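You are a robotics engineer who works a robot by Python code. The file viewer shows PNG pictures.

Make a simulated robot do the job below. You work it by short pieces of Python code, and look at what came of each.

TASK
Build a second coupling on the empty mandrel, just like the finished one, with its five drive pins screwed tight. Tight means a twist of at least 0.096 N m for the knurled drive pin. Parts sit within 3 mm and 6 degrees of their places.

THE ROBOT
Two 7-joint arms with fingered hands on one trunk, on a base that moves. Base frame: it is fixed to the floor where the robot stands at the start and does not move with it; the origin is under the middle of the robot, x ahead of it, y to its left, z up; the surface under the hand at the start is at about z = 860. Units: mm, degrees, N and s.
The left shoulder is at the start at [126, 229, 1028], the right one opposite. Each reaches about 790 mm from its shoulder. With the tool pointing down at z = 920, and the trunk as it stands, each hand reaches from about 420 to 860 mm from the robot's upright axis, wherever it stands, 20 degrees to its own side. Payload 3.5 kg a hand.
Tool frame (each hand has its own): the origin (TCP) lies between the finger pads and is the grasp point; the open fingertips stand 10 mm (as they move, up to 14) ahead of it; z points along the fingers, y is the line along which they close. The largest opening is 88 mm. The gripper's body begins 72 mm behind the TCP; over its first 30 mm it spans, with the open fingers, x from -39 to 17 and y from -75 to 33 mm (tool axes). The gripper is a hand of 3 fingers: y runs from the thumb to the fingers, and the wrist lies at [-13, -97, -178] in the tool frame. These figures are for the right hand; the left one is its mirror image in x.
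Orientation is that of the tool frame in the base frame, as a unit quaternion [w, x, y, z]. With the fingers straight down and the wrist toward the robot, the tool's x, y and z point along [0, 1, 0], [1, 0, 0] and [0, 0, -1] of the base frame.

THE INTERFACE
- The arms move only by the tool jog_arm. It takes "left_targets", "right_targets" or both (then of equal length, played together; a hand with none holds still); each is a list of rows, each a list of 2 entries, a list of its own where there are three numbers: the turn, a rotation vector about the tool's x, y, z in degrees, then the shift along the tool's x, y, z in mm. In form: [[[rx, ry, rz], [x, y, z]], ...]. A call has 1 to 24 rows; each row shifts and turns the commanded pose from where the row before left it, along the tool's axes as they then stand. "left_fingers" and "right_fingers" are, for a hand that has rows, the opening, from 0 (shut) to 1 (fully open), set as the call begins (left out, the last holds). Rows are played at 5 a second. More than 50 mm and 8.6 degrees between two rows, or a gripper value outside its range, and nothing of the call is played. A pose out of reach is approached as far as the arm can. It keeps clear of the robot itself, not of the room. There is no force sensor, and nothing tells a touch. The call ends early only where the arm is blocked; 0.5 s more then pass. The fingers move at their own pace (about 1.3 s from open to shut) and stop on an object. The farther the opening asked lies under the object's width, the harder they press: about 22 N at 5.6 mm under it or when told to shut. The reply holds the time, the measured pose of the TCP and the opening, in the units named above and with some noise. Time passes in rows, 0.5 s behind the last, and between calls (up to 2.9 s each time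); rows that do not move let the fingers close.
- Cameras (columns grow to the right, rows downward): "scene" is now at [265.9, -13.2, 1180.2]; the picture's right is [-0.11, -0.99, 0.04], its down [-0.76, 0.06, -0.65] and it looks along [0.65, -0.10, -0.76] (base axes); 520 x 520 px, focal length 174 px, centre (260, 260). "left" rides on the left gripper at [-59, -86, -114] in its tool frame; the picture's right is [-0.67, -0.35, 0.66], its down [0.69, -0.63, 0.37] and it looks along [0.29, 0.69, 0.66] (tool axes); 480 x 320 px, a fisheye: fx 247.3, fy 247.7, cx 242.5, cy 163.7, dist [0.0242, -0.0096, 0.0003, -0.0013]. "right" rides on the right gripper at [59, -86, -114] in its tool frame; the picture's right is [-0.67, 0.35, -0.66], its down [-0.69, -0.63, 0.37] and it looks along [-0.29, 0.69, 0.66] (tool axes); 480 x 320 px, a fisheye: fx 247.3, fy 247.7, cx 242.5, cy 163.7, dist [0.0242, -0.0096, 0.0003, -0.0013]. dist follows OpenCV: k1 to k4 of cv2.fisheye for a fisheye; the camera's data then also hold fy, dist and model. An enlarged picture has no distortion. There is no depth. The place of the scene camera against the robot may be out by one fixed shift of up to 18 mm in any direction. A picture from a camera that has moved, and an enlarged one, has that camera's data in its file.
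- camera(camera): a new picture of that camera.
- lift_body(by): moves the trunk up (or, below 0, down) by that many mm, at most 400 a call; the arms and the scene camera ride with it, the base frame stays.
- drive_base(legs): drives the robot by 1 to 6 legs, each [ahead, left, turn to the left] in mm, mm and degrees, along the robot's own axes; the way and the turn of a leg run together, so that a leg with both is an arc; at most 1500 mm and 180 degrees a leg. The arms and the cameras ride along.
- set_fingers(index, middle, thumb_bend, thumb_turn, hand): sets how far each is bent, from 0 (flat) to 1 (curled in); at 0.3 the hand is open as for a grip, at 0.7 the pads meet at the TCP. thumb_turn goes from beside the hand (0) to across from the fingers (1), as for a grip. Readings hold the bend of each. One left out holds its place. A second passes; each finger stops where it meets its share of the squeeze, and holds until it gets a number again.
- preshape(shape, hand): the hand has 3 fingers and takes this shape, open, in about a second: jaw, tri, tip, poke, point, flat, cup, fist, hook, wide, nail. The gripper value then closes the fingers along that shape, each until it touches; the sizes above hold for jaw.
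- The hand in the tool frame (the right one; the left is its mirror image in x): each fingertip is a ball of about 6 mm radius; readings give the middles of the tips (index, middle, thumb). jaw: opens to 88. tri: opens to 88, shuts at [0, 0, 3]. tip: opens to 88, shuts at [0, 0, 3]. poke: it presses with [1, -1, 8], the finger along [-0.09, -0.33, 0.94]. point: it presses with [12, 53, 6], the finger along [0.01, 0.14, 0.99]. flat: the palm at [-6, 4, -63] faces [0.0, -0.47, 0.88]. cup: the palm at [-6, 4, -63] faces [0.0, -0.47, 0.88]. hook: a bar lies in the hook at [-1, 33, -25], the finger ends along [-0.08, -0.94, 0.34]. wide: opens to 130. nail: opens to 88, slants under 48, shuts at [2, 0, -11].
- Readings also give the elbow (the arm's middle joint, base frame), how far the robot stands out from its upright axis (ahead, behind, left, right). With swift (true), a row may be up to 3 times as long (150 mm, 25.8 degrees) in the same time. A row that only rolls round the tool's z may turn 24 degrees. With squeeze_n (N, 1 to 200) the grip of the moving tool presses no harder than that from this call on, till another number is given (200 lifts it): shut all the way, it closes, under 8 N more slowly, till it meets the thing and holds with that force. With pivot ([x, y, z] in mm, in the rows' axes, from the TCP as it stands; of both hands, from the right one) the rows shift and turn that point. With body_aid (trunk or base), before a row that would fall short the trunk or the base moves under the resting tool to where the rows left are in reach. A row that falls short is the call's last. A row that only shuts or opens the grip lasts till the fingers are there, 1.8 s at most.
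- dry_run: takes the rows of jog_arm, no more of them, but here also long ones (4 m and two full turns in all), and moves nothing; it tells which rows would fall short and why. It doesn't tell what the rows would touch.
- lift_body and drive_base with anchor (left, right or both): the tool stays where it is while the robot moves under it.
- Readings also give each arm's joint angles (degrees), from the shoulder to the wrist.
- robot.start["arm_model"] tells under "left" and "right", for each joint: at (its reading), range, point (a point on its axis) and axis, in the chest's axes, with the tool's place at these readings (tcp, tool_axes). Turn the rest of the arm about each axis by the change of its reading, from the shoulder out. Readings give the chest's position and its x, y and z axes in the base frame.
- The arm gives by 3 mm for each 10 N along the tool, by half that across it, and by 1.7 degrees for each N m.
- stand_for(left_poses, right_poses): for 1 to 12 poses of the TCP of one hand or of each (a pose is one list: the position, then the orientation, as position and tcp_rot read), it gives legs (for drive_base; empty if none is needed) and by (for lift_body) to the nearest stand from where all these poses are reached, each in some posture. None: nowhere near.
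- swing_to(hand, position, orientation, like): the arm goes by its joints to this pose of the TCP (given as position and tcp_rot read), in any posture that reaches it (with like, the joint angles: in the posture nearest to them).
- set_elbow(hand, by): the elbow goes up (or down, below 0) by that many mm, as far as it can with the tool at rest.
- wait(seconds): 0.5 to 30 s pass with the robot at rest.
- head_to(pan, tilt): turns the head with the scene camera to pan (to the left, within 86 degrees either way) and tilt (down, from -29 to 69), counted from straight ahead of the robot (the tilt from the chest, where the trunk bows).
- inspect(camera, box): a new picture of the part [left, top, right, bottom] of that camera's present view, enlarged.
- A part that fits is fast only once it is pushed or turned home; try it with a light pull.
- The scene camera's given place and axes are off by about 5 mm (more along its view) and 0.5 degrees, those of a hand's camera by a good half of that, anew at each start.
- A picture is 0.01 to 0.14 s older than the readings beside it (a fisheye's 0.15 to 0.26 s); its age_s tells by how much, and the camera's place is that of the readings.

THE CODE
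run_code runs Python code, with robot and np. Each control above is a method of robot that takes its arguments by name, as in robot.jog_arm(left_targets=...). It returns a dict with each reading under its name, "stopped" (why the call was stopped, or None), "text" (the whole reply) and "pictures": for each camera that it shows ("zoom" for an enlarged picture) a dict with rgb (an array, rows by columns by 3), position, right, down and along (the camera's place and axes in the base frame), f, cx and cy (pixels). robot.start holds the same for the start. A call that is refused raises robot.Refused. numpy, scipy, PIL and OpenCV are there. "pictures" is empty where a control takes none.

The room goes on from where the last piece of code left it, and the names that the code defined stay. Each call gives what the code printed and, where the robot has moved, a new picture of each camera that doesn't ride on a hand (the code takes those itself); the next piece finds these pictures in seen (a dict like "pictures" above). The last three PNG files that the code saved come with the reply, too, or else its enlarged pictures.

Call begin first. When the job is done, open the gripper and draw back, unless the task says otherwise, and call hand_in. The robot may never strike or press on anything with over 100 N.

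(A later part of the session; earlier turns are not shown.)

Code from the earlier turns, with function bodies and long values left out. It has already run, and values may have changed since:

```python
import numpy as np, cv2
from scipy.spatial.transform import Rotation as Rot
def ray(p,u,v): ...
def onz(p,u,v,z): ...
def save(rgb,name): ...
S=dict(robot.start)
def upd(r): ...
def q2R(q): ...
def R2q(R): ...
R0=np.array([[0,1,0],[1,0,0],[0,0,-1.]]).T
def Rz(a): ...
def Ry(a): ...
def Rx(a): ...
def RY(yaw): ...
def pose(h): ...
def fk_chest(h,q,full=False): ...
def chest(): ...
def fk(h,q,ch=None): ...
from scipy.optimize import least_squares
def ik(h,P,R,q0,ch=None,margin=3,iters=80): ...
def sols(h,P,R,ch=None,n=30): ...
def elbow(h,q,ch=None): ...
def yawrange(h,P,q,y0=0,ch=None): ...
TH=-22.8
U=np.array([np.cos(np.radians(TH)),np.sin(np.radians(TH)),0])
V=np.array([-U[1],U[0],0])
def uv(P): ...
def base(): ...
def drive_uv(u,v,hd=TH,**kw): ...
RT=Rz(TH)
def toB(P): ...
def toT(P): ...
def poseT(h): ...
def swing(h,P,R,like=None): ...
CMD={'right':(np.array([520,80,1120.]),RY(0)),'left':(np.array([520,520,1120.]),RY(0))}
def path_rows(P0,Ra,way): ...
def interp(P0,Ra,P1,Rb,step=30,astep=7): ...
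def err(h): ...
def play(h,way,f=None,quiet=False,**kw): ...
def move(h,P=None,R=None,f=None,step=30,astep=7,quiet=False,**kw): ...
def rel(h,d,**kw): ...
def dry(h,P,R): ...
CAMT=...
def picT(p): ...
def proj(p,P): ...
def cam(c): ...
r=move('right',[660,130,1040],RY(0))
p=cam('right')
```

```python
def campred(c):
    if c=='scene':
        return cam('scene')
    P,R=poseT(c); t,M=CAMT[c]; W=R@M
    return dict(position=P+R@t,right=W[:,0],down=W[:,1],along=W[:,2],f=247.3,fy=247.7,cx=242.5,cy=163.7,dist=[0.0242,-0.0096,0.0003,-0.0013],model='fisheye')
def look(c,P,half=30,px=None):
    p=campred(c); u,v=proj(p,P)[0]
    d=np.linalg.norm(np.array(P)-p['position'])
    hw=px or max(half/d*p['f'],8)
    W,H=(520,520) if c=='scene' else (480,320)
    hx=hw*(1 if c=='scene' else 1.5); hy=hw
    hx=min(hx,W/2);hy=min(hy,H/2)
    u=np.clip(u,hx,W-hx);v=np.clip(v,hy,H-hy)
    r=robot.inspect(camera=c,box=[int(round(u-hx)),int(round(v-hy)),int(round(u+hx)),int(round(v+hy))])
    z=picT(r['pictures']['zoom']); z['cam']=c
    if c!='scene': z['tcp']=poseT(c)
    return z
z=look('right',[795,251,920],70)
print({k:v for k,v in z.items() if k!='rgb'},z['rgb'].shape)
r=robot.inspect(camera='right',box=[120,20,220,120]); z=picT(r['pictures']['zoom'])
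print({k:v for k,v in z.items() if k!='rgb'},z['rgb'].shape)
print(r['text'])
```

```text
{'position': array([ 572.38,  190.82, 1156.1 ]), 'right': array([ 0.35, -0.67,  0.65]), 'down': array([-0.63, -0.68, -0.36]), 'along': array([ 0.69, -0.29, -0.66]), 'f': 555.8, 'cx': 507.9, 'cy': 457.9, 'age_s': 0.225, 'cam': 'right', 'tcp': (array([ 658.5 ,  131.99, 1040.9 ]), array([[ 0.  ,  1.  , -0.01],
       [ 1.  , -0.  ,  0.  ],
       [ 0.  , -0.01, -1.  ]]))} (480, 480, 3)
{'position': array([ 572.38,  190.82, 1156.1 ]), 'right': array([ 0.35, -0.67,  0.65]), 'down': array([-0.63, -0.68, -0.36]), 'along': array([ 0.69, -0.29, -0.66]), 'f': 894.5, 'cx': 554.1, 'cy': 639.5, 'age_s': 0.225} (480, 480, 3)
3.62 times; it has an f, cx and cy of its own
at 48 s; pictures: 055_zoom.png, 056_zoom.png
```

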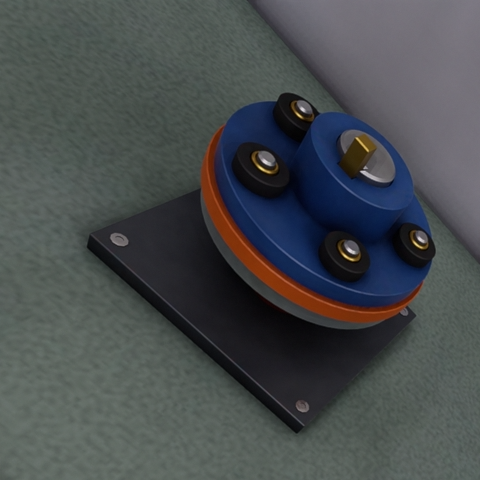

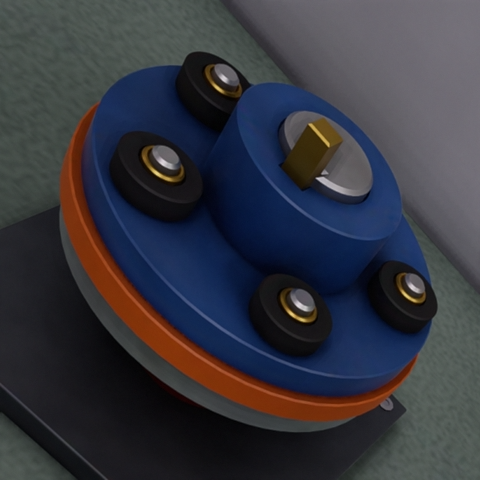

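```python
def look(c,P,half=30):
    p=campred(c) if c!='scene' else SCN()
    P=np.array(P,float)
    u,v=proj(p,P)[0]
    d=np.linalg.norm(P-p['position'])
    hw=max(half/d*p['f'],10)
    W,H=(520,520) if c=='scene' else (480,320)
    box=[int(round(max(u-hw,0))),int(round(max(v-hw,0))),int(round(min(u+hw,W))),int(round(min(v+hw,H)))]
    if box[2]-box[0]<8 or box[3]-box[1]<8: raise ValueError('out of view %s'%([u,v],))
    r=robot.inspect(camera=c,box=box)
    z=picT(r['pictures']['zoom']); z['cam']=c
    if c!='scene': z['tcp']=poseT(c)
    return z
def SCN(): return cam('scene')
def Kof(p): return np.array([[p['f'],0,p['cx']],[0,p.get('fy',p['f']),p['cy']],[0,0,1.]])
def Mof(p): return np.array([p['right'],p['down'],p['along']]).T
def upright(z,P,half=30,N=600,up=(0,0,1),gamma=1.0):
    P=np.array(P,float); a=P-z['position']; d=np.linalg.norm(a); a/=d
    rt=np.cross(a,up); rt/=np.linalg.norm(rt); dn=np.cross(a,rt)
    q=dict(position=z['position'].copy(),right=rt,down=dn,along=a,f=N/2*d/half,cx=N/2,cy=N/2)
    for k in('cam','tcp'):
        if k in z:q[k]=z[k]
    Hm=Kof(z)@np.linalg.inv(Mof(z))@Mof(q)@np.linalg.inv(Kof(q))
    Tt=np.array([[1,0,.5],[0,1,.5],[0,0,1]])
    Hm=np.linalg.inv(Tt)@Hm@Tt
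    im=cv2.warpPerspective(np.ascontiguousarray(z['rgb']),Hm,(N,N),flags=cv2.INTER_CUBIC|cv2.WARP_INVERSE_MAP)
    if gamma!=1: im=(255*(im/255.)**gamma).astype(np.uint8)
    q['rgb']=im
    return q
def view(c,P,half=30,N=600,gamma=0.8,m=1.1):
    return upright(look(c,P,half*m),P,half,N,gamma=gamma)
def grid(ims,name,cols=None):
    ims=[i['rgb'] if isinstance(i,dict) else i for i in ims]
    cols=cols or min(len(ims),3); h=max(i.shape[0] for i in ims); w=max(i.shape[1] for i in ims)
    rows=(len(ims)+cols-1)//cols; G=np.zeros((rows*h,cols*w,3),np.uint8)
    for k,i in enumerate(ims): G[k//cols*h:k//cols*h+i.shape[0],k%cols*w:k%cols*w+i.shape[1]]=i
    save(G,name)
r=move('right',[520,170,1000],RY(0),f=1.0)
grid([view('right',[554,297,910],75),view('right',[656,110,895],45),view('right',[795,251,920],65)],'a.png')
p=cam('right');save(cv2.resize(p['rgb'],None,fx=2,fy=2),'r.png')
```

```text
right at [ 519.96  169.21 1000.  ] err [-0.04 -0.79  0.  ] [ 0.22  0.13 -0.04] w 82.7
at 51 s; pictures: scene, a.png, r.png
```

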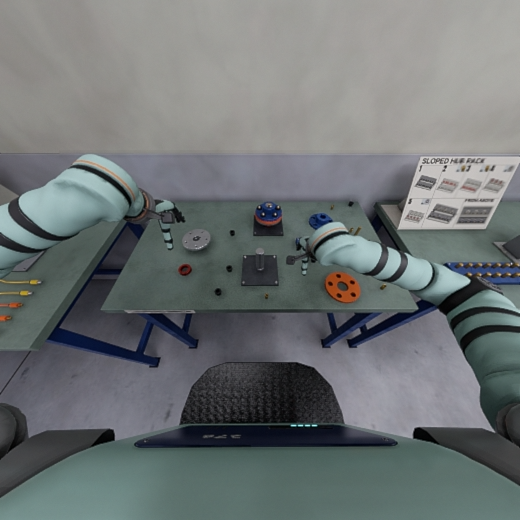

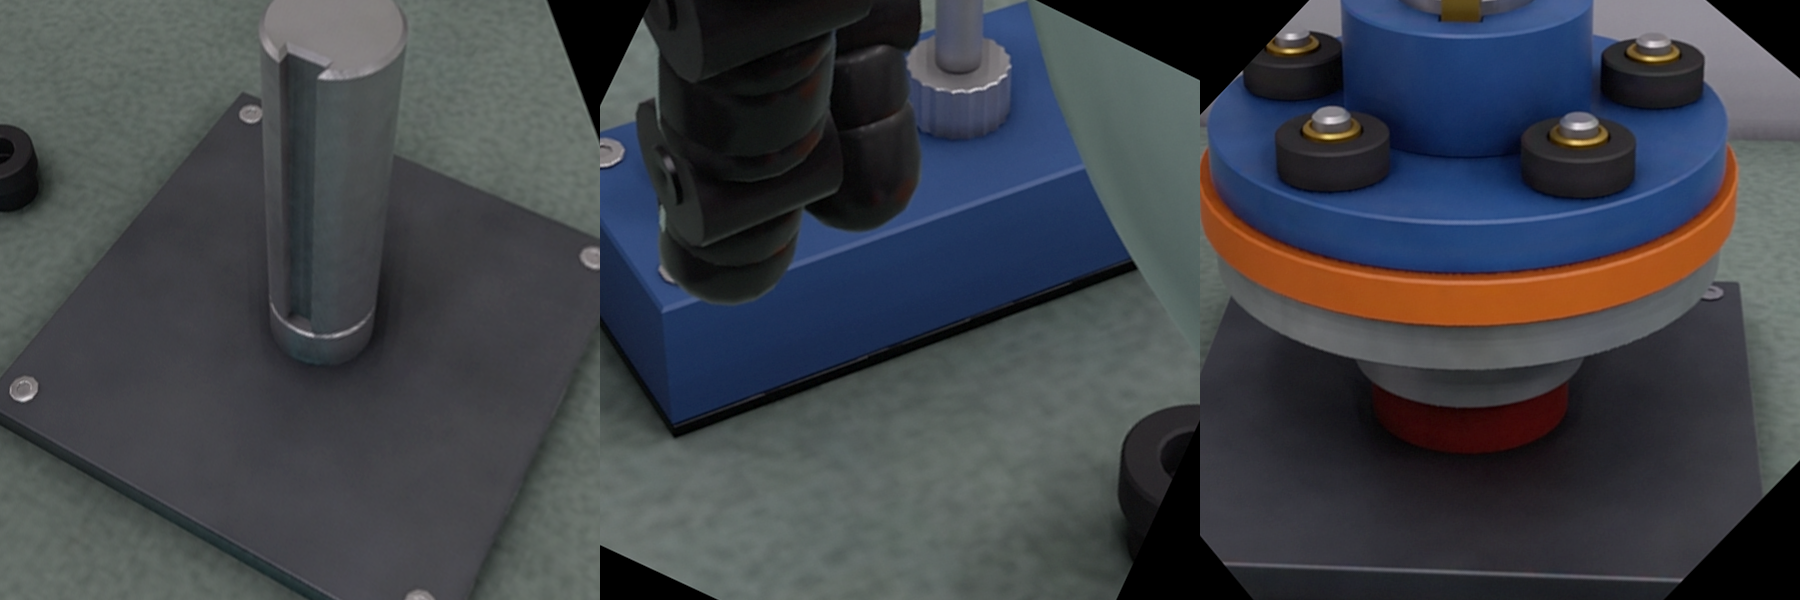

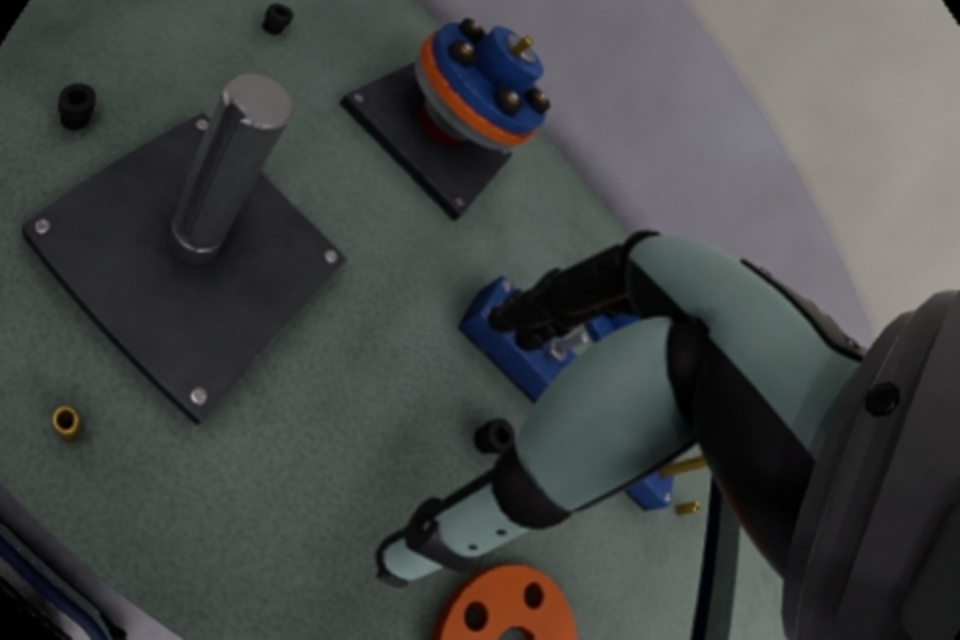

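```python
def ray(p,u,v):
    if p.get('model')=='fisheye':
        x,y=cv2.fisheye.undistortPoints(np.array([[[u,v]]],float),Kof(p),np.array(p['dist'],float))[0,0]
    else:
        x=(u-p['cx'])/p['f'];y=(v-p['cy'])/p['f']
    d=Mof(p)@np.array([x,y,1.])
    return np.array(p['position'],float),d/np.linalg.norm(d)
def ortho(z,P,half=10,N=200,gamma=1.0):
    # top view on plane z=P[2]: picture up = +u, picture right = -v
    s=2*half/N; g=(np.arange(N)+.5-N/2)*s
    X=np.stack([P[0]-g[:,None]+0*g[None,:],P[1]-g[None,:]+0*g[:,None],np.full((N,N),P[2])],-1).reshape(-1,3)
    w=proj(z,X).reshape(N,N,2).astype(np.float32)-0.5
    im=cv2.remap(np.ascontiguousarray(z['rgb']),w[...,0],w[...,1],cv2.INTER_CUBIC)
    if gamma!=1: im=(255*(im/255.)**gamma).astype(np.uint8)
    return dict(rgb=im,P=np.array(P,float),s=s,N=N)
def o2w(o,x,y): return o['P']+np.array([-(y-o['N']/2)*o['s'],-(x-o['N']/2)*o['s'],0])
def w2o(o,P):
    P=np.atleast_2d(P); return np.c_[o['N']/2-(P[:,1]-o['P'][1])/o['s'],o['N']/2-(P[:,0]-o['P'][0])/o['s']]
def screw(c,P,half=12):
    try: z=look(c,P,half*1.3)
    except Exception as e: return None,None,None
    o=ortho(z,P,half,200); g=cv2.GaussianBlur(o['rgb'].astype(np.float32)[...,0],(0,0),1.0)
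    bg=np.median(g); 
    m=(g>bg+0.4*(np.percentile(g,98.5)-bg)).astype(np.uint8)
    m=cv2.morphologyEx(m,cv2.MORPH_CLOSE,np.ones((7,7),np.uint8))
    cs,_=cv2.findContours(m,cv2.RETR_EXTERNAL,cv2.CHAIN_APPROX_NONE)
    best=None
    for k in cs:
        hl=cv2.convexHull(k);A=cv2.contourArea(hl)*o['s']**2
        if 22<A<60 and cv2.contourArea(k)>0.85*cv2.contourArea(hl):
            M=cv2.moments(hl); x,y=M['m10']/M['m00'],M['m01']/M['m00']
            rr=np.hypot(k[:,0,0]-x,k[:,0,1]-y)*o['s']
            if rr.std()<0.35 and (best is None or np.hypot(x-100,y-100)<best[3]): best=(x+.5,y+.5,A,np.hypot(x-100,y-100),hl)
    if best is None: return None,z,o
    cv2.drawContours(o['rgb'],[best[4]],-1,(255,0,0),1)
    return o2w(o,best[0],best[1]),z,o
LM={}
for n,(u,v) in dict(mFL=(42,226),mFR=(198,396),mBR=(331,257),mBL=(202,124),fFL=(359,98),fFR=(459,202)).items():
    LM[n]=onz(p,u/2,v/2,870); print(n,LM[n])
ims=[]
for n in LM:
    Q,z,o=screw('right',LM[n]); print(n,Q); ims.append(o)
grid(ims,'a.png',6)
```

```text
mFL [512.52 362.93 870.  ]
mFR [512.29 239.87 870.  ]
mBR [634.96 239.39 870.  ]
mBL [635.58 363.03 870.  ]
fFL [773.76 322.08 870.  ]
fFR [773.04 200.22 870.  ]
mFL [512.67 363.05 870.  ]
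mFR [512.75 239.46 870.  ]
mBR [635.7  239.52 870.  ]
mBL [635.6 362.7 870. ]
fFL [773.95 322.2  870.  ]
fFR [774.06 199.2  870.  ]
at 51 s; pictures: a.png
```

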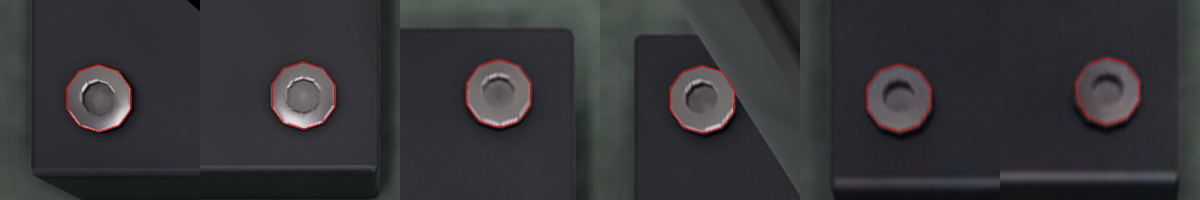

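```python
LM={'mFL':np.array([512.6,363,870.]),'mFR':np.array([512.7,239.5,870.]),'mBR':np.array([635.7,239.5,870.]),'mBL':np.array([635.6,362.8,870.]),'fFL':np.array([774,322.2,870.]),'fFR':np.array([774,199.2,870.])}
OBS=[];STOP=[0]
def visible(c,P):
    p=campred(c); u,v=proj(p,P)[0]
    X=np.linalg.solve(Mof(p),P-p['position'])
    return 14<u<466 and 14<v<306 and np.degrees(np.arccos(X[2]/np.linalg.norm(X)))<58
def collect(c,names=None,show=False):
    STOP[0]+=1; got=[];ims=[]
    for n in names or LM:
        if c!='scene' and not visible(c,LM[n]): continue
        Q,z,o=screw(c,LM[n],9 if c!='scene' else 14)
        if Q is None: continue
        u,v=proj(z,Q)[0]
        OBS.append(dict(c=c,s=STOP[0],n=n,x=np.array([(u-z['cx'])/z['f'],(v-z['cy'])/z['f']]),pos=z['position'],M=Mof(z),tcp=z.get('tcp'),base=base()))
        got.append((n,(Q-LM[n])[:2].round(1).tolist())); ims.append(o)
    print(c,STOP[0],got)
    return ims
upd(robot.wait(seconds=0.5))
collect('right')
for P,R in [([540,200,1030],RY(0)),([600,220,1040],RY(30)),([620,260,1060],RY(60)),([560,230,1080],RY(20)),([520,200,1020],RY(-30)),([560,180,1020],Ry(-20)@RY(0)),([560,200,1030],Rx(20)@RY(10)),([540,170,1030],Ry(15)@RY(-10)),([640,170,1030],RY(20))]:
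    r=move('right',P,R); upd(robot.wait(seconds=0.6)); print(err('right')); collect('right')
```

```text
right 1 [('mFL', [-1.0, 0.9]), ('mFR', [-1.0, 0.6]), ('mBR', [-0.8, 0.7]), ('mBL', [-0.9, 1.0]), ('fFL', [-0.5, 0.9]), ('fFR', [-0.3, 0.7])]
right at [ 541.16  199.28 1031.2 ] err [ 1.16 -0.72  1.2 ] [ 0.22  0.13 -0.04] w 82.7
(array([ 1.4 , -0.51,  1.  ]), array([ 0.22,  0.13, -0.04]))
right 2 [('mBR', [-0.6, -1.0]), ('mBL', [-0.7, -0.2]), ('fFL', [0.7, -0.3]), ('fFR', [0.8, -1.3])]
right at [ 599.95  218.13 1040.2 ] err [-0.05 -1.87  0.2 ] [ 0.25  0.04 -0.07] w 82.7
(array([ 0.49, -1.1 ,  0.8 ]), array([ 0.25,  0.04, -0.23]))
right 3 [('mFR', [-2.0, 0.1]), ('mBR', [-0.6, 0.2]), ('fFL', [0.5, 0.8])]
right at [ 620.62  260.56 1060.1 ] err [0.62 0.56 0.1 ] [ 0.11 -0.01  0.23] w 82.7
(array([ 0.66,  0.47, -0.1 ]), array([ 0.11, -0.01,  0.23]))
right 4 [('mFR', [-2.7, 1.1]), ('mBR', [-1.7, 1.1]), ('mBL', [-1.9, 1.2]), ('fFL', [-0.8, 1.4])]
right at [ 558.55  228.61 1079.7 ] err [-1.45 -1.39 -0.3 ] [ 0.06 -0.15  0.05] w 82.7
(array([-1.21, -1.18, -0.4 ]), array([-0.05, -0.11,  0.12]))
right 5 [('mFL', [-2.4, -1.1]), ('mFR', [-2.3, -0.6]), ('mBR', [-1.7, -0.6]), ('mBL', [-1.8, -0.5]), ('fFL', [-1.1, -0.2]), ('fFR', [-0.7, -0.6])]
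right at [ 519.79  198.   1020.9 ] err [-0.21 -2.    0.9 ] [-0.24  0.1  -0.11] w 82.7
(array([-0.15, -2.41,  1.3 ]), array([-0.16,  0.01, -0.  ]))
right 6 [('mFR', [-4.1, -1.1]), ('mBR', [-3.5, -0.8]), ('mBL', [-3.5, -0.4]), ('fFL', [-2.7, -0.1]), ('fFR', [-2.7, -0.7])]
right at [ 560.38  179.37 1020.2 ] err [ 0.38 -0.63  0.2 ] [-0.24  0.1   0.07] w 82.7
(array([ 0.25, -0.58,  0.2 ]), array([-0.24,  0.1 ,  0.07]))
right 7 [('mFR', [-2.0, -0.7]), ('mBR', [-1.1, -0.6]), ('mBL', [-1.3, 0.2]), ('fFL', [-0.2, 0.0]), ('fFR', [0.2, -0.9])]
right at [ 560.7   200.01 1029.9 ] err [ 0.7   0.01 -0.1 ] [-0.04  0.22  0.3 ] w 82.7
(array([ 0.67,  0.1 , -0.3 ]), array([-0.04,  0.22,  0.3 ]))
right 8 [('mFR', [-1.6, -1.0]), ('mBR', [-0.5, -0.6]), ('fFL', [0.3, 0.1])]
right at [ 540.24  170.25 1030.9 ] err [0.24 0.25 0.9 ] [-0.14 -0.22 -0.23] w 82.7
(array([0.28, 0.16, 0.9 ]), array([ 0.11, -0.27, -0.26]))
right 9 [('mFL', [-3.9, -2.0]), ('mBR', [-3.7, -1.0]), ('mBL', [-3.7, -1.2]), ('fFL', [-3.5, -1.0]), ('fFR', [-3.4, -1.0])]
right at [ 640.85  168.83 1027.8 ] err [ 0.85 -1.17 -2.2 ] [ 0.06 -0.15  0.05] w 82.7
(array([ 0.83, -1.39, -1.7 ]), array([ 0.1 , -0.05, -0.12]))
right 10 [('mBR', [-2.9, 1.1]), ('mBL', [-2.9, 1.5]), ('fFL', [-1.9, 1.3])]
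at 70 s; pictures: scene, 141_zoom.png, 142_zoom.png, 143_zoom.png
```

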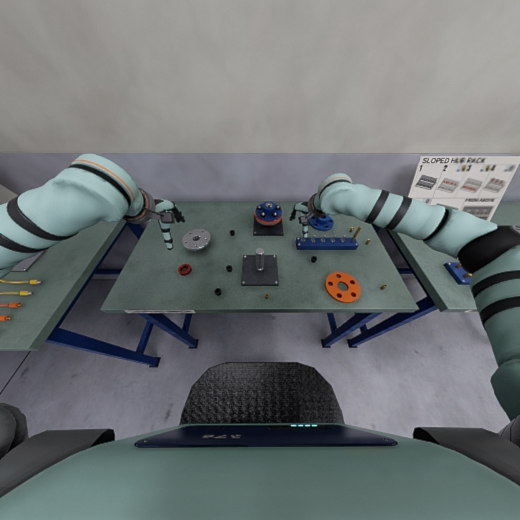

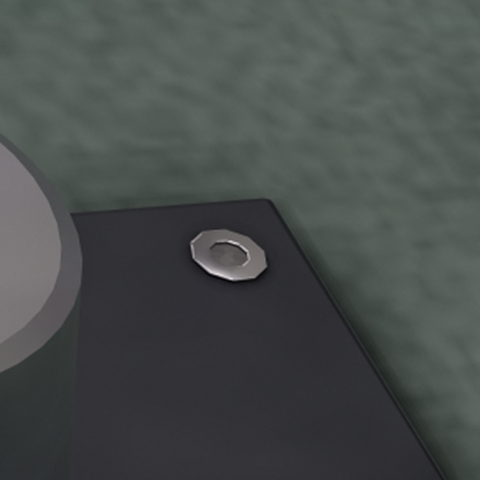

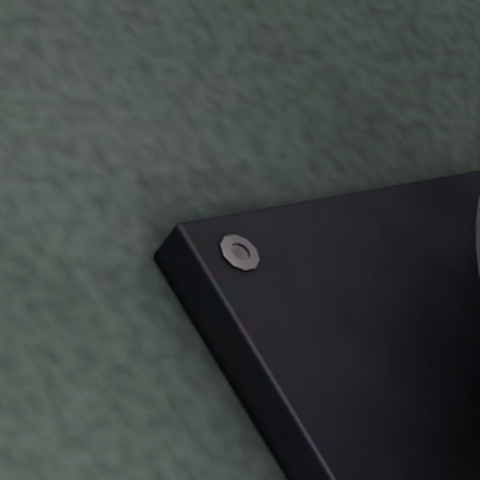

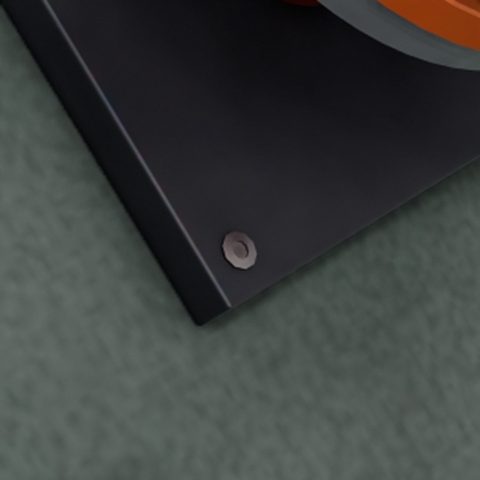

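```python
for P,R in [([500,210,1010],RY(-10)),([530,240,1060],RY(45)),([480,230,1050],Ry(-15)@RY(10))]:
    r=move('right',P,R,quiet=True); upd(robot.wait(seconds=0.6)); collect('right')
move('right',[520,60,1080],RY(0))
for P,R in [([520,430,1030],RY(0)),([540,400,1030],RY(0)),([600,380,1040],RY(-30)),([620,340,1060],RY(-60)),([560,370,1080],RY(-20)),([520,400,1020],RY(30)),([560,420,1020],Ry(-20)@RY(0)),([560,400,1030],Rx(-20)@RY(-10)),([540,430,1030],Ry(15)@RY(10)),([640,430,1030],RY(-20)),([500,390,1010],RY(10)),([530,360,1060],RY(-45)),([480,370,1050],Ry(-15)@RY(-10))]:
    r=move('left',P,R,quiet=True); upd(robot.wait(seconds=0.6)); print(err('left')); collect('left')
move('left',[520,520,1080],RY(0))
collect('scene')
save(np.zeros((8,8,3)),'a.png')
```

```text
right 11 [('mFL', [-2.9, -0.7]), ('mFR', [-2.7, -1.1]), ('mBR', [-2.5, -0.8]), ('mBL', [-2.7, -0.6]), ('fFL', [-2.4, -0.2]), ('fFR', [-2.0, -0.6])]
right 12 [('mFR', [-1.9, -0.3]), ('mBR', [-1.3, 0.0]), ('fFL', [-0.8, 0.6])]
right 13 [('mFL', [-0.9, 1.1]), ('mFR', [-0.7, -0.1]), ('mBR', [0.4, 0.1]), ('mBL', [0.1, 1.2]), ('fFL', [1.6, 1.3]), ('fFR', [2.1, -0.1])]
right at [ 519.5    60.11 1079.3 ] err [-0.5   0.11 -0.7 ] [ 0.03 -0.16  0.21] w 82.7
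(array([ 0.37,  0.16, -0.3 ]), array([-0.19,  0.13, -0.2 ]))
left 14 [('mFL', [-2.8, -2.7]), ('mFR', [-2.4, -3.4]), ('mBR', [-1.6, -3.0]), ('mBL', [-2.0, -2.1]), ('fFR', [0.7, -2.8])]
(array([-0.27, -1.19,  1.2 ]), array([ 0.06,  0.1 , -0.04]))
left 15 [('mFL', [-2.2, -1.1]), ('mFR', [-2.5, -2.2]), ('mBR', [-0.9, -2.3]), ('mBL', [-0.8, -1.1]), ('fFR', [1.8, -3.1])]
(array([0.24, 0.54, 1.2 ]), array([-0.24,  0.1 , -0.  ]))
left 16 [('mFL', [-4.2, -1.7]), ('mFR', [-3.7, -2.3]), ('mBL', [-2.8, -1.4]), ('fFR', [-1.0, -2.2])]
(array([ 0.02, -0.07,  0.8 ]), array([-0.05,  0.36, -0.09]))
left 17 [('mFL', [-4.4, -0.2]), ('mBR', [-3.3, -0.8]), ('mBL', [-3.1, -0.1]), ('fFR', [-1.8, -0.9])]
(array([0.85, 0.49, 0.1 ]), array([-0.24, -0.25,  0.09]))
left 18 [('mFL', [-3.8, -0.0]), ('mFR', [-3.8, -0.2]), ('mBR', [-3.3, 0.0]), ('mBL', [-3.3, 0.2]), ('fFR', [-2.3, 0.1])]
(array([ 1.67,  0.99, -0.3 ]), array([-0.18, -0.18,  0.18]))
left 19 [('mFL', [-1.9, -1.7]), ('mBR', [-0.4, -3.0]), ('mBL', [-0.4, -1.7]), ('fFL', [2.5, -1.7]), ('fFR', [2.6, -3.9])]
(array([-0.85,  0.21, -0.1 ]), array([0.25, 0.19, 0.06]))
left 20 [('mFL', [-4.2, -1.5]), ('mBR', [-3.4, -1.6]), ('mBL', [-3.7, -1.1]), ('fFR', [-1.4, -1.9])]
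(array([ 0.79,  0.83, -0.8 ]), array([-0.16,  0.02, -0.07]))
left 21 [('mFL', [-3.7, -1.9]), ('mFR', [-3.5, -2.6]), ('mBL', [-2.8, -1.6]), ('fFR', [-1.0, -2.2])]
(array([-0.29,  0.59,  1.3 ]), array([ 0.22,  0.06, -0.09]))
left 22 [('mBR', [-2.5, -2.8]), ('mBL', [-2.6, -2.0])]
(array([1.03, 2.39, 1.4 ]), array([-0.16, -0.  ,  0.19]))
left 23 [('mBR', [-3.3, -2.0]), ('mBL', [-3.2, -1.2]), ('fFR', [-1.5, -2.3])]
(array([-0.3 ,  2.62,  1.3 ]), array([ 0.36, -0.06, -0.11]))
left 24 [('mFL', [-3.8, -2.2]), ('mFR', [-3.7, -3.0]), ('mBR', [-2.6, -2.8]), ('mBL', [-2.9, -1.9]), ('fFL', [-0.9, -1.5]), ('fFR', [-0.4, -3.1])]
(array([0.31, 0.58, 0.1 ]), array([-0.32,  0.06, -0.05]))
left 25 [('mFL', [-1.8, 0.2]), ('mFR', [-2.0, -0.2]), ('mBL', [-1.2, 0.5]), ('fFR', [0.0, -0.1])]
(array([0.5, 1.2, 0. ]), array([-0.04,  0.19, -0.1 ]))
left 26 [('mFL', [-3.0, -1.5]), ('mFR', [-3.0, -1.9]), ('mBR', [-2.5, -1.9]), ('mBL', [-2.7, -1.5]), ('fFL', [-1.4, -1.2]), ('fFR', [-1.1, -2.3])]
left at [ 519.22  520.37 1080.1 ] err [-0.78  0.37  0.1 ] [-0.13  0.22 -0.04] w 87.9
scene 27 []
at 110 s; pictures: scene, a.png
```

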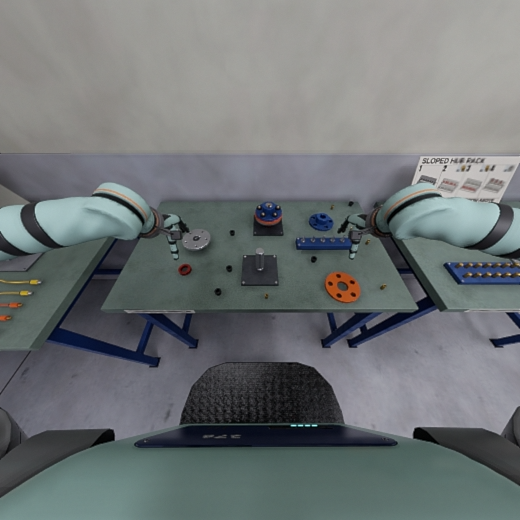

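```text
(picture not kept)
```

```python
def orth(M):
    u,s,vt=np.linalg.svd(M);return u@vt
for c in('right','left'):
    A=[np.r_[o['tcp'][1].T@(o['pos']-o['tcp'][0]),Rot.from_matrix(orth(CAMT[c][1]).T@o['tcp'][1].T@orth(o['M'])).as_rotvec(degrees=True)] for o in OBS if o['c']==c]
    print(c,np.mean(A,0),np.std(A,0))
names=list(LM); stops=sorted({o['s'] for o in OBS})
def bundle(sp=0.5,sr=0.12,spx=0.0005):
    def unpack(x):
        mt={'right':x[:6],'left':x[6:12]}; L=x[12:12+3*len(names)].reshape(-1,3); D=x[12+3*len(names):].reshape(-1,6); return mt,L,D
    def res(x):
        mt,L,D=unpack(x); out=[]
        for o in OBS:
            m=mt[o['c']]; d=D[stops.index(o['s'])]; M=orth(o['M']); tc=o['tcp'][0]
            pos=o['pos']+M@m[:3]; M=M@Rot.from_rotvec(m[3:],degrees=True).as_matrix()
            Rd=Rot.from_rotvec(d[3:],degrees=True).as_matrix()
            pos=tc+d[:3]+Rd@(pos-tc); M=Rd@M
            X=M.T@(L[names.index(o['n'])]-pos); out+=list((X[:2]/X[2]-o['x'])/spx/(1+o['x']@o['x']))
        return np.r_[out,(D[:,:3]/sp).ravel(),(D[:,3:]/sr).ravel(),x[:3]/2.5,x[3:6]/.3,x[6:9]/2.5,x[9:12]/.3,(L[:,2]-L[:,2].mean())/0.05]
    x0=np.r_[np.zeros(12),np.array([LM[n] for n in names]).ravel(),np.zeros(6*len(stops))]
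    s=least_squares(res,x0,loss='soft_l1',f_scale=2)
    return unpack(s.x),s
(mt,L,D),s=bundle()
print(mt);print(L);print(D.std(0)); print(np.abs(s.fun[:2*len(OBS)]).mean(),np.abs(s.fun[:2*len(OBS)]).max()); print(D)
cov=np.linalg.inv(s.jac.T@s.jac); print(np.sqrt(np.diag(cov))[:18])
```

```text
right [  59.48  -86.31 -114.71    0.04   -0.11    0.11] [0.82 1.05 1.04 0.11 0.07 0.11]
left [ -59.53  -86.24 -114.77    0.1     0.08   -0.09] [0.8  0.52 0.55 0.13 0.07 0.09]
{'right': array([-1.69,  1.12,  0.08,  0.13,  0.16,  0.21]), 'left': array([ 0.44,  0.4 ,  1.87,  0.08, -0.09,  0.1 ])}
[[509.84 362.12 872.32]
 [509.75 239.78 872.32]
 [632.08 239.68 872.33]
 [632.19 362.02 872.32]
 [770.55 321.92 872.32]
 [770.35 199.39 872.32]]
[0.54 0.42 0.39 0.06 0.06 0.05]
0.28362887418641586 1.3742155884071643
[[-0.84 -0.64  0.41 -0.04 -0.05  0.  ]
 [-0.18  0.31 -0.51  0.    0.08  0.06]
 [-0.38 -0.22 -0.55 -0.02  0.04  0.03]
 [-0.1  -0.68  0.13 -0.05 -0.06  0.04]
 [ 0.04  0.06  0.24  0.02  0.03  0.01]
 [ 1.21 -0.    0.09  0.   -0.06 -0.02]
 [-0.1   0.17 -0.02  0.01 -0.02 -0.01]
 [-0.33  0.41 -0.34  0.06  0.08 -0.01]
 [ 0.73  0.6   0.82  0.13 -0.07 -0.03]
 [ 0.39 -0.67  0.15 -0.07 -0.09  0.02]
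 [ 0.73  0.15  0.21  0.04 -0.09 -0.03]
 [ 0.24  0.16  0.1   0.03 -0.04 -0.06]
 [ 0.38 -0.65 -0.93 -0.09  0.05 -0.06]
 [-0.09  0.54  0.23  0.08 -0.02 -0.11]
 [-0.63 -0.18 -0.59  0.01  0.14  0.1 ]
 [-0.09  0.35 -0.14  0.02  0.03 -0.05]
 [-0.21 -0.09 -0.43 -0.04  0.01  0.04]
 [-0.12 -0.54  0.3  -0.14 -0.02 -0.02]
 [-0.68  0.25 -0.49  0.06  0.13  0.09]
 [ 0.58 -0.32  0.6  -0.02 -0.04 -0.07]
 [-0.05  0.32  0.14  0.02 -0.01 -0.07]
 [ 0.14  0.31  0.09  0.04 -0.03  0.04]
 [-0.28 -0.29 -0.02 -0.06  0.04  0.02]
 [ 1.05  0.74  0.13  0.08 -0.04 -0.02]
 [-1.16 -0.53 -0.02 -0.1   0.08 -0.  ]
 [ 0.05  0.26  0.2   0.05 -0.04  0.05]]
[0.68 0.54 0.66 0.1  0.09 0.1  0.71 0.55 0.66 0.09 0.09 0.09 0.35 0.39 0.81 0.35 0.39 0.81]
at 110 s; pictures: none, as the robot has not moved
```

```python
for n,l in zip(names,L): LM[n]=l.copy()
MT={k:v.copy() for k,v in mt.items()}; MT['scene']=np.zeros(6)
for i in range(10):
    r=upd(robot.wait(seconds=0.5 if i<5 else 3)); p=cam('right'); p2=cam('right'); P,R=poseT('right')
    print(r['clock'],P,Rot.from_matrix(R@R0.T).as_rotvec(degrees=True),p['position'],p2['position'],R.T@(p['position']-P),r['right_joint angles'],r['right_fingertips'][2])
```

```text
110.7 [ 518.84   59.62 1080.3 ] [-0.06 -0.1   0.21] [ 432.07  118.93 1195.6 ] [ 432.07  118.93 1195.6 ] [  59.5   -86.35 -115.51] [65.4, 79.5, -57.8, 129.3, 83.2, -87.0, 95.5] [0.1, -49.3, 0.6]
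111.2 [ 518.84   59.62 1080.3 ] [-0.06 -0.1   0.21] [ 432.07  118.93 1195.6 ] [ 432.07  118.93 1195.6 ] [  59.5   -86.35 -115.51] [65.4, 79.5, -57.8, 129.3, 83.2, -87.0, 95.5] [0.1, -49.3, 0.6]
111.7 [ 518.84   59.62 1080.3 ] [-0.06 -0.1   0.21] [ 432.07  118.93 1195.6 ] [ 432.07  118.93 1195.6 ] [  59.5   -86.35 -115.51] [65.4, 79.5, -57.8, 129.3, 83.2, -87.0, 95.5] [0.1, -49.3, 0.6]
112.2 [ 518.84   59.62 1080.3 ] [-0.06 -0.1   0.21] [ 432.07  118.93 1195.6 ] [ 432.07  118.93 1195.6 ] [  59.5   -86.35 -115.51] [65.4, 79.5, -57.8, 129.3, 83.2, -87.0, 95.5] [0.1, -49.3, 0.6]
112.8 [ 518.84   59.62 1080.3 ] [-0.06 -0.1   0.21] [ 432.07  118.93 1195.6 ] [ 432.07  118.93 1195.6 ] [  59.5   -86.35 -115.51] [65.4, 79.5, -57.8, 129.3, 83.2, -87.0, 95.5] [0.1, -49.3, 0.6]
115.8 [ 518.84   59.62 1080.3 ] [-0.06 -0.1   0.21] [ 432.07  118.93 1195.6 ] [ 432.07  118.93 1195.6 ] [  59.5   -86.35 -115.51] [65.4, 79.5, -57.8, 129.3, 83.2, -87.0, 95.5] [0.1, -49.3, 0.6]
118.8 [ 518.84   59.62 1080.3 ] [-0.06 -0.1   0.21] [ 432.07  118.93 1195.6 ] [ 432.07  118.93 1195.6 ] [  59.5   -86.35 -115.51] [65.4, 79.5, -57.8, 129.3, 83.2, -87.0, 95.5] [0.1, -49.3, 0.6]
121.8 [ 518.84   59.62 1080.3 ] [-0.06 -0.1   0.21] [ 432.07  118.93 1195.6 ] [ 432.07  118.93 1195.6 ] [  59.5   -86.35 -115.51] [65.4, 79.5, -57.8, 129.3, 83.2, -87.0, 95.5] [0.1, -49.3, 0.6]
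124.8 [ 518.84   59.62 1080.3 ] [-0.06 -0.1   0.21] [ 432.07  118.93 1195.6 ] [ 432.07  118.93 1195.6 ] [  59.5   -86.35 -115.51] [65.4, 79.5, -57.8, 129.3, 83.2, -87.0, 95.5] [0.1, -49.3, 0.6]
127.8 [ 518.84   59.62 1080.3 ] [-0.06 -0.1   0.21] [ 432.07  118.93 1195.6 ] [ 432.07  118.93 1195.6 ] [  59.5   -86.35 -115.51] [65.4, 79.5, -57.8, 129.3, 83.2, -87.0, 95.5] [0.1, -49.3, 0.6]
at 128 s; pictures: scene
```

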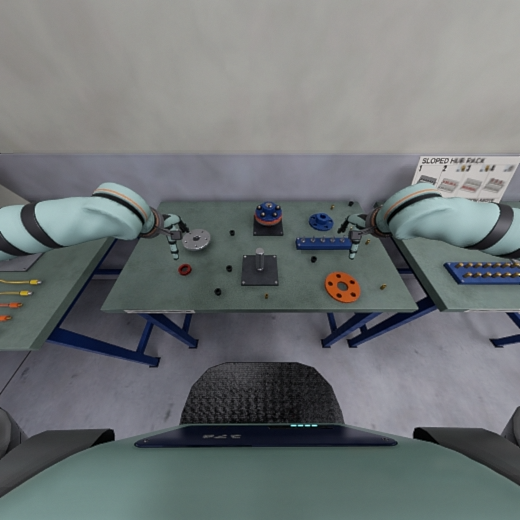

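```python
cm=[([520,170,1000],RY(0))]+[([540,200,1030],RY(0)),([600,220,1040],RY(30)),([620,260,1060],RY(60)),([560,230,1080],RY(20)),([520,200,1020],RY(-30)),([560,180,1020],Ry(-20)@RY(0)),([560,200,1030],Rx(20)@RY(10)),([540,170,1030],Ry(15)@RY(-10)),([640,170,1030],RY(20))]+[([500,210,1010],RY(-10)),([530,240,1060],RY(45)),([480,230,1050],Ry(-15)@RY(10))]+[([520,430,1030],RY(0)),([540,400,1030],RY(0)),([600,380,1040],RY(-30)),([620,340,1060],RY(-60)),([560,370,1080],RY(-20)),([520,400,1020],RY(30)),([560,420,1020],Ry(-20)@RY(0)),([560,400,1030],Rx(-20)@RY(-10)),([540,430,1030],Ry(15)@RY(10)),([640,430,1030],RY(-20)),([500,390,1010],RY(10)),([530,360,1060],RY(-45)),([480,370,1050],Ry(-15)@RY(-10))]
for o in OBS: o['cmd']=(np.array(cm[o['s']-1][0],float),cm[o['s']-1][1])
def bundle2(src,sp,sr,spx=0.0003):
    def unpack(x):
        mt={'right':x[:6],'left':x[6:12]}; L=x[12:12+3*len(names)].reshape(-1,3); D=x[12+3*len(names):].reshape(-1,6); return mt,L,D
    def res(x):
        mt,L,D=unpack(x); out=[]
        for o in OBS:
            m=mt[o['c']]; d=D[stops.index(o['s'])]
            if src=='cam': M=orth(o['M']); pos=o['pos']; tc=o['tcp'][0]
            else:
                tc,R=o[src]; pos=tc+R@CAMT[o['c']][0]; M=R@orth(CAMT[o['c']][1])
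            pos=pos+M@m[:3]; M=M@Rot.from_rotvec(m[3:],degrees=True).as_matrix()
            Rd=Rot.from_rotvec(d[3:],degrees=True).as_matrix()
            pos=tc+d[:3]+Rd@(pos-tc); M=Rd@M
            X=M.T@(L[names.index(o['n'])]-pos); out+=list((X[:2]/X[2]-o['x'])/spx/(1+o['x']@o['x']))
        return np.r_[out,(D[:,:3]/sp).ravel(),(D[:,3:]/sr).ravel(),x[:3]/2.5,x[3:6]/.3,x[6:9]/2.5,x[9:12]/.3,(L[:,2]-L[:,2].mean())/0.05]
    x0=np.r_[np.zeros(12),np.array([LM[n] for n in names]).ravel(),np.zeros(6*len(stops))]
    s=least_squares(res,x0)
    return unpack(s.x),s
for src in('cam','tcp','cmd'):
    (mt_,L_,D_),s=bundle2(src,0.5,0.1); print(src,s.cost,D_.std(0),mt_,L_[0])
```

```text
cam 90.78502224855086 [0.59 0.48 0.5  0.05 0.05 0.05] {'right': array([-1.93,  1.18,  0.05,  0.13,  0.2 ,  0.23]), 'left': array([ 0.57,  0.43,  1.85,  0.11, -0.1 ,  0.12])} [509.82 362.1  872.43]
tcp 88.62418821213596 [0.6  0.41 0.41 0.05 0.06 0.06] {'right': array([-2.32,  0.56, -0.05,  0.13,  0.21,  0.4 ]), 'left': array([ 0.71, -0.36,  2.04,  0.31, -0.01,  0.08])} [510.73 361.62 873.02]
cmd 142.626279684921 [0.4  0.73 0.51 0.1  0.09 0.13] {'right': array([-0.79,  0.76,  0.49,  0.14,  0.08,  0.37]), 'left': array([-0.15, -0.91,  2.1 ,  0.31,  0.05,  0.04])} [510.83 360.89 873.78]
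at 128 s; pictures: none, as the robot has not moved
```

```python
_look=look
def fixp(z,c):
    m=MT[c]; M=orth(Mof(z)); z['position']=z['position']+M@m[:3]; M=M@Rot.from_rotvec(m[3:],degrees=True).as_matrix()
    z['right'],z['down'],z['along']=M.T
    return z
def look(c,P,half=30): return fixp(_look(c,P,half),c)
def ticks(q,step=50):
    im=q['rgb'].copy() if isinstance(q,dict) else q.copy()
    for k in range(0,im.shape[1],step):
        cv2.line(im,(k,0),(k,6),(255,255,0),1); cv2.line(im,(0,k),(6,k),(255,255,0),1)
    return im
p=cam('scene')
G={}
for n,(u,v,z) in dict(red=(185,270,868),gray=(197,239,895),b1=(218,292,870),b2=(229,269,870),b3=(232,233,870),s1=(266,297,870),b4=(314,259,870),orange=(343,287,868),blue=(321,222,875),s2=(333,208,870),b5=(350,204,870),s3=(368,243,870),s4=(383,287,870)).items():
    G[n]=onz(p,u,v,z);print(n,G[n])
move('left',[640,660,1010],RY(0))
V1={n:view('left',G[n],h) for n,h in (('red',40),('gray',75))}
move('left',[720,650,1000],RY(-10))
V2={n:view('left',G[n],h) for n,h in (('red',40),('gray',75)) if visible('left',G[n])}
grid(list(V1.values())+list(V2.values()),'a.png',2)
```

```text
red [554.61 586.23 868.  ]
gray [692.79 562.1  895.  ]
b1 [460.31 445.42 870.  ]
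b2 [557.62 417.04 870.  ]
b3 [753.96 424.15 870.  ]
s1 [441.08 277.22 870.  ]
b4 [605.46  80.79 870.  ]
orange [480.35  -0.44 868.  ]
blue [822.04   8.13 875.  ]
s2 [935.81 -79.31 870.  ]
b5 [ 969.71 -177.6   870.  ]
s3 [ 691.85 -168.55  870.  ]
s4 [ 479.04 -142.61  870.  ]
left at [ 642.07  661.39 1008.5 ] err [ 2.07  1.39 -1.5 ] [-0.13  0.22 -0.04] w 87.9
left at [ 720.4   648.98 1000.5 ] err [ 0.4  -1.02  0.5 ] [-0.    0.   -0.07] w 87.9
at 131 s; pictures: scene, a.png
```

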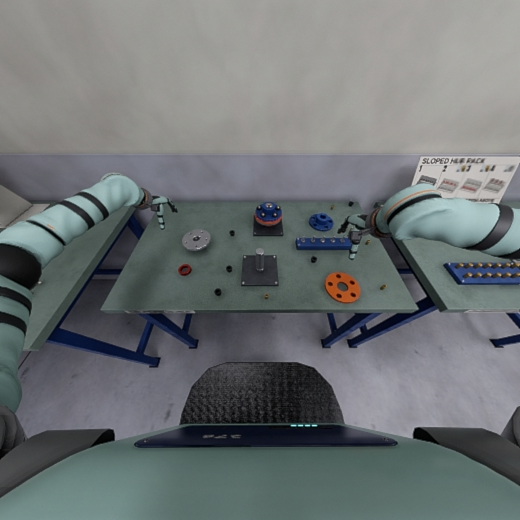

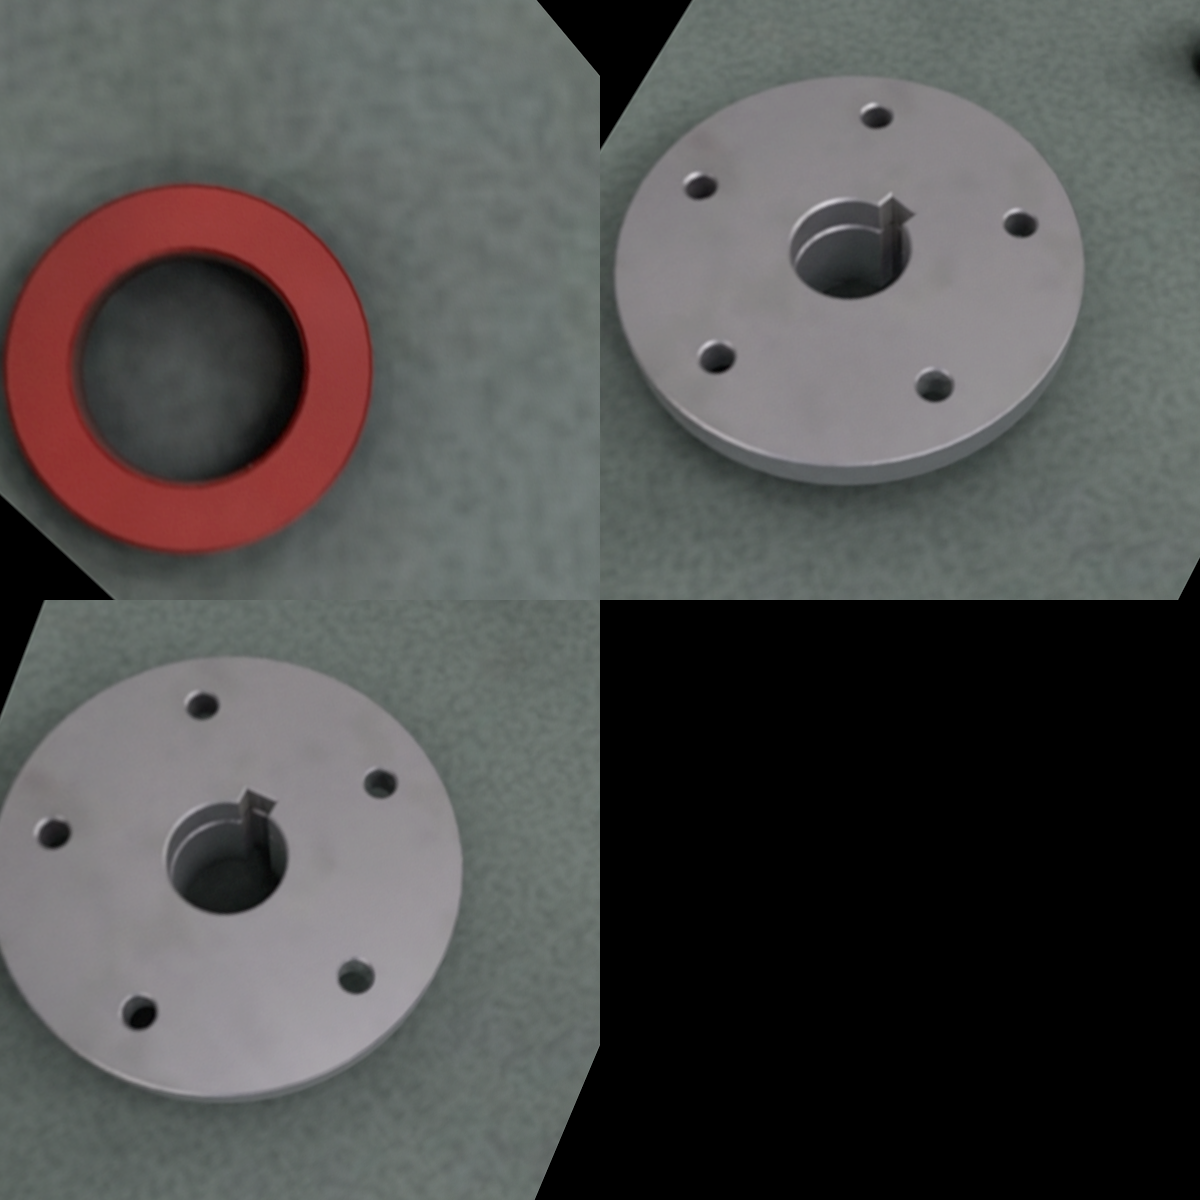

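```python
from scipy.ndimage import map_coordinates, gaussian_filter
def frame_of(ax):
    ax=np.array(ax,float);ax/=np.linalg.norm(ax); e1=np.array([1.,0,0])-ax*ax[0]; e1/=np.linalg.norm(e1); return e1,np.cross(ax,e1),ax
def circ(C,r,cp,part='all',ax=(0,0,1),n=48,lim=0.0):
    e1,e2,ax=frame_of(ax); a=np.arange(n)*2*np.pi/n
    N=np.outer(np.cos(a),e1)+np.outer(np.sin(a),e2); P=np.array(C,float)+r*N; T=np.cross(ax,N)
    w=cp-P; w=w-np.outer(w@ax,ax); s=(w*N).sum(1)/np.maximum(np.linalg.norm(w,axis=1),1e-6)
    m=np.ones(n,bool) if part=='all' else (s>lim if part=='near' else s<-lim)
    return P,T,m
def sil(C,r,h0,h1,cp,ax=(0,0,1),n=10,side=0):
    e1,e2,ax=frame_of(ax); C=np.array(C,float); w=cp-C; w=w-ax*(w@ax); d=np.linalg.norm(w); w/=d; s=np.cross(ax,w)
    ca=min(r/d,0.999); sa=np.sqrt(1-ca*ca); hs=np.linspace(h0,h1,n)
    P=np.vstack([C+r*(ca*w+sg*sa*s)+np.outer(hs,ax) for sg in(1,-1)])
    m=np.ones(2*n,bool)
    if side>0: m[n:]=False
    if side<0: m[:n]=False
    return P,np.tile(ax,(2*n,1)),m
def seg(A,B,n=8):
    A=np.array(A,float);B=np.array(B,float); t=np.linspace(0.1,0.9,n)[:,None]
    return A+(B-A)*t,np.tile((B-A)/np.linalg.norm(B-A),(n,1)),np.ones(n,bool)
def cat(L): return tuple(np.concatenate([l[i] for l in L]) for i in range(3))
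def edgefit(pics,model,x0,free,widths=(2.0,1.0,0.5),prior=None,thr=2.0,verbose=True,sig=1.2):
    x=dict(x0)
    for p in pics:
        if '_g' not in p:
            p['_g']=gaussian_filter(np.sqrt(p['rgb'].astype(np.float32)/255)*255,(sig,sig,0))
            p['_ok']=cv2.erode((p['rgb'].max(2)>0).astype(np.uint8),np.ones((9,9),np.uint8),borderValue=0)
    for w in widths:
        data=[]
        for p in pics:
            P,T,m=cat(model(x,p)); a=proj(p,P); t=proj(p,P+0.1*T)-a; t/=np.maximum(np.linalg.norm(t,axis=1,keepdims=True),1e-9); n=np.c_[-t[:,1],t[:,0]]
            sc=p['f']/np.linalg.norm(P.mean(0)-p['position'])
            W=max(w*sc,2.0); ss=np.linspace(-W-1,W+1,int(4*W)+5); H,Wd=p['_ok'].shape
            prof=0
            for o in(-1.5,0,1.5):
                Q=a[:,None,:]+ss[None,:,None]*n[:,None,:]+o*t[:,None,:]-0.5
                prof=prof+np.stack([map_coordinates(p['_g'][...,k],[Q[...,1],Q[...,0]],order=1,mode='nearest') for k in range(3)],-1)/3
            ok=map_coordinates(p['_ok'],[Q[...,1],Q[...,0]],order=0,mode='constant').min(1)>0
            g=np.linalg.norm(np.gradient(prof,ss,axis=1),axis=2)
            pk=np.zeros_like(g,bool); pk[:,1:-1]=(g[:,1:-1]>=g[:,:-2])&(g[:,1:-1]>=g[:,2:])
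            sc_=g*np.exp(-0.5*(ss/(0.9*W))**2)*pk; k=np.clip(sc_.argmax(1),1,len(ss)-2); i=np.arange(len(k))
            g0,g1,g2=g[i,k-1],g[i,k],g[i,k+1]; dd=np.clip(0.5*(g0-g2)/np.minimum(g0-2*g1+g2,-1e-6),-1,1)
            off=ss[k]+dd*(ss[1]-ss[0]); mm=m&ok&(g1>thr)&(sc_.max(1)>0)
            data.append((p,mm,a+off[:,None]*n,n,sc,np.minimum(g1/8,1)**0.5))
        def res(v):
            y=dict(x); y.update(zip(free,v)); out=[]
            for p,mm,tg,n,sc,wt in data:
                P=cat(model(y,p))[0]; out.append((((proj(p,P)-tg)*n).sum(1)/sc*wt)[mm])
            if prior: out.append(np.array([(y[k]-mu)/sd*0.1 for k,(mu,sd) in prior.items()]))
            return np.concatenate(out)
        s=least_squares(res,[x[k] for k in free],loss='cauchy',f_scale=max(0.25*w,0.1),diff_step=None,x_scale=1.0)
        x.update(zip(free,map(float,s.x)))
    x['_rms']=float(np.median(np.abs(s.fun))); x['_n']=[int(d[1].sum()) for d in data]
    if verbose: print({k:round(x[k],2) for k in free},'med',round(x['_rms'],3),x['_n'])
    return x
def overlay(p,model,x,col=(0,255,0)):
    im=p['rgb'].copy(); P,T,m=cat(model(x,p))
    for (u,v) in proj(p,P[m]): cv2.circle(im,(int((u-.5)*4),int((v-.5)*4)),4,col,-1,cv2.LINE_AA,2)
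    return im
def tri(obs):
    A=np.zeros((3,3));b=np.zeros(3);rs=[]
    for p,u,v in obs:
        o,d=ray(p,u,v); Pm=np.eye(3)-np.outer(d,d);A+=Pm;b+=Pm@o;rs.append((Pm,o))
    X=np.linalg.solve(A,b); return X,max(np.linalg.norm(Pm@(X-o)) for Pm,o in rs)
a,b=V1['gray'],V2['gray']
print(tri([(a,250,248),(b,227,258)]))
for (u,v),(u2,v2) in zip([(276,115),(420,223),(335,384),(117,356),(101,185)],[(202,105),(380,183),(356,376),(140,412),(53,232)]): print(tri([(a,u,v),(b,u2,v2)]))
print(onz(a,298,202,900))
```

```text
(array([714.31, 570.01, 890.82]), np.float64(0.3968785055205287))
(array([756.09, 551.5 , 891.92]), np.float64(0.2946176928975079))
(array([709.72, 524.46, 890.86]), np.float64(0.4316679961276399))
(array([669.83, 560.34, 890.6 ]), np.float64(0.5949566500524675))
(array([691.82, 609.56, 890.98]), np.float64(0.3304035584148247))
(array([746.56, 603.84, 889.82]), np.float64(0.31616322245951184))
[718.78 555.27 900.  ]
at 131 s; pictures: none, as the robot has not moved
```

```python
G['gray']=np.array([714.5,570,893.]); G['red']=onz(V1['red'],189,368,874); print(G['red'])
move('left',[520,700,1020],RY(-20),f=0.1)
R=Rz(-25)@Ry(-25)@R0
print(dry('left',[500,700,950],R))
move('left',[500,700,950],R)
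V3={'gray':view('left',G['gray']-[0,0,10],75),'red':view('left',G['red']-[0,0,7],35)}
p=cam('left');print(p['position'])
grid([ticks(V3['gray']),ticks(V3['red']),p['rgb']],'a.png',3)
```

```text
[569.35 594.9  874.  ]
left at [ 519.79  700.68 1020.3 ] err [-0.21  0.68  0.3 ] [-0.24 -0.25 -0.02] w 9.7
every row is in reach
left fingertips at the last pose, as now bent (base frame): [[734.0, 443.0, 951.0], [745.0, 451.0, 952.0], [727.0, 456.0, 945.0]]
left at [498.61 702.29 949.5 ] err [-1.39  2.29 -0.5 ] [-0.24  0.24 -0.02] w 7.3
[ 359.66  702.79 1017.6 ]
at 134 s; pictures: scene, a.png
```

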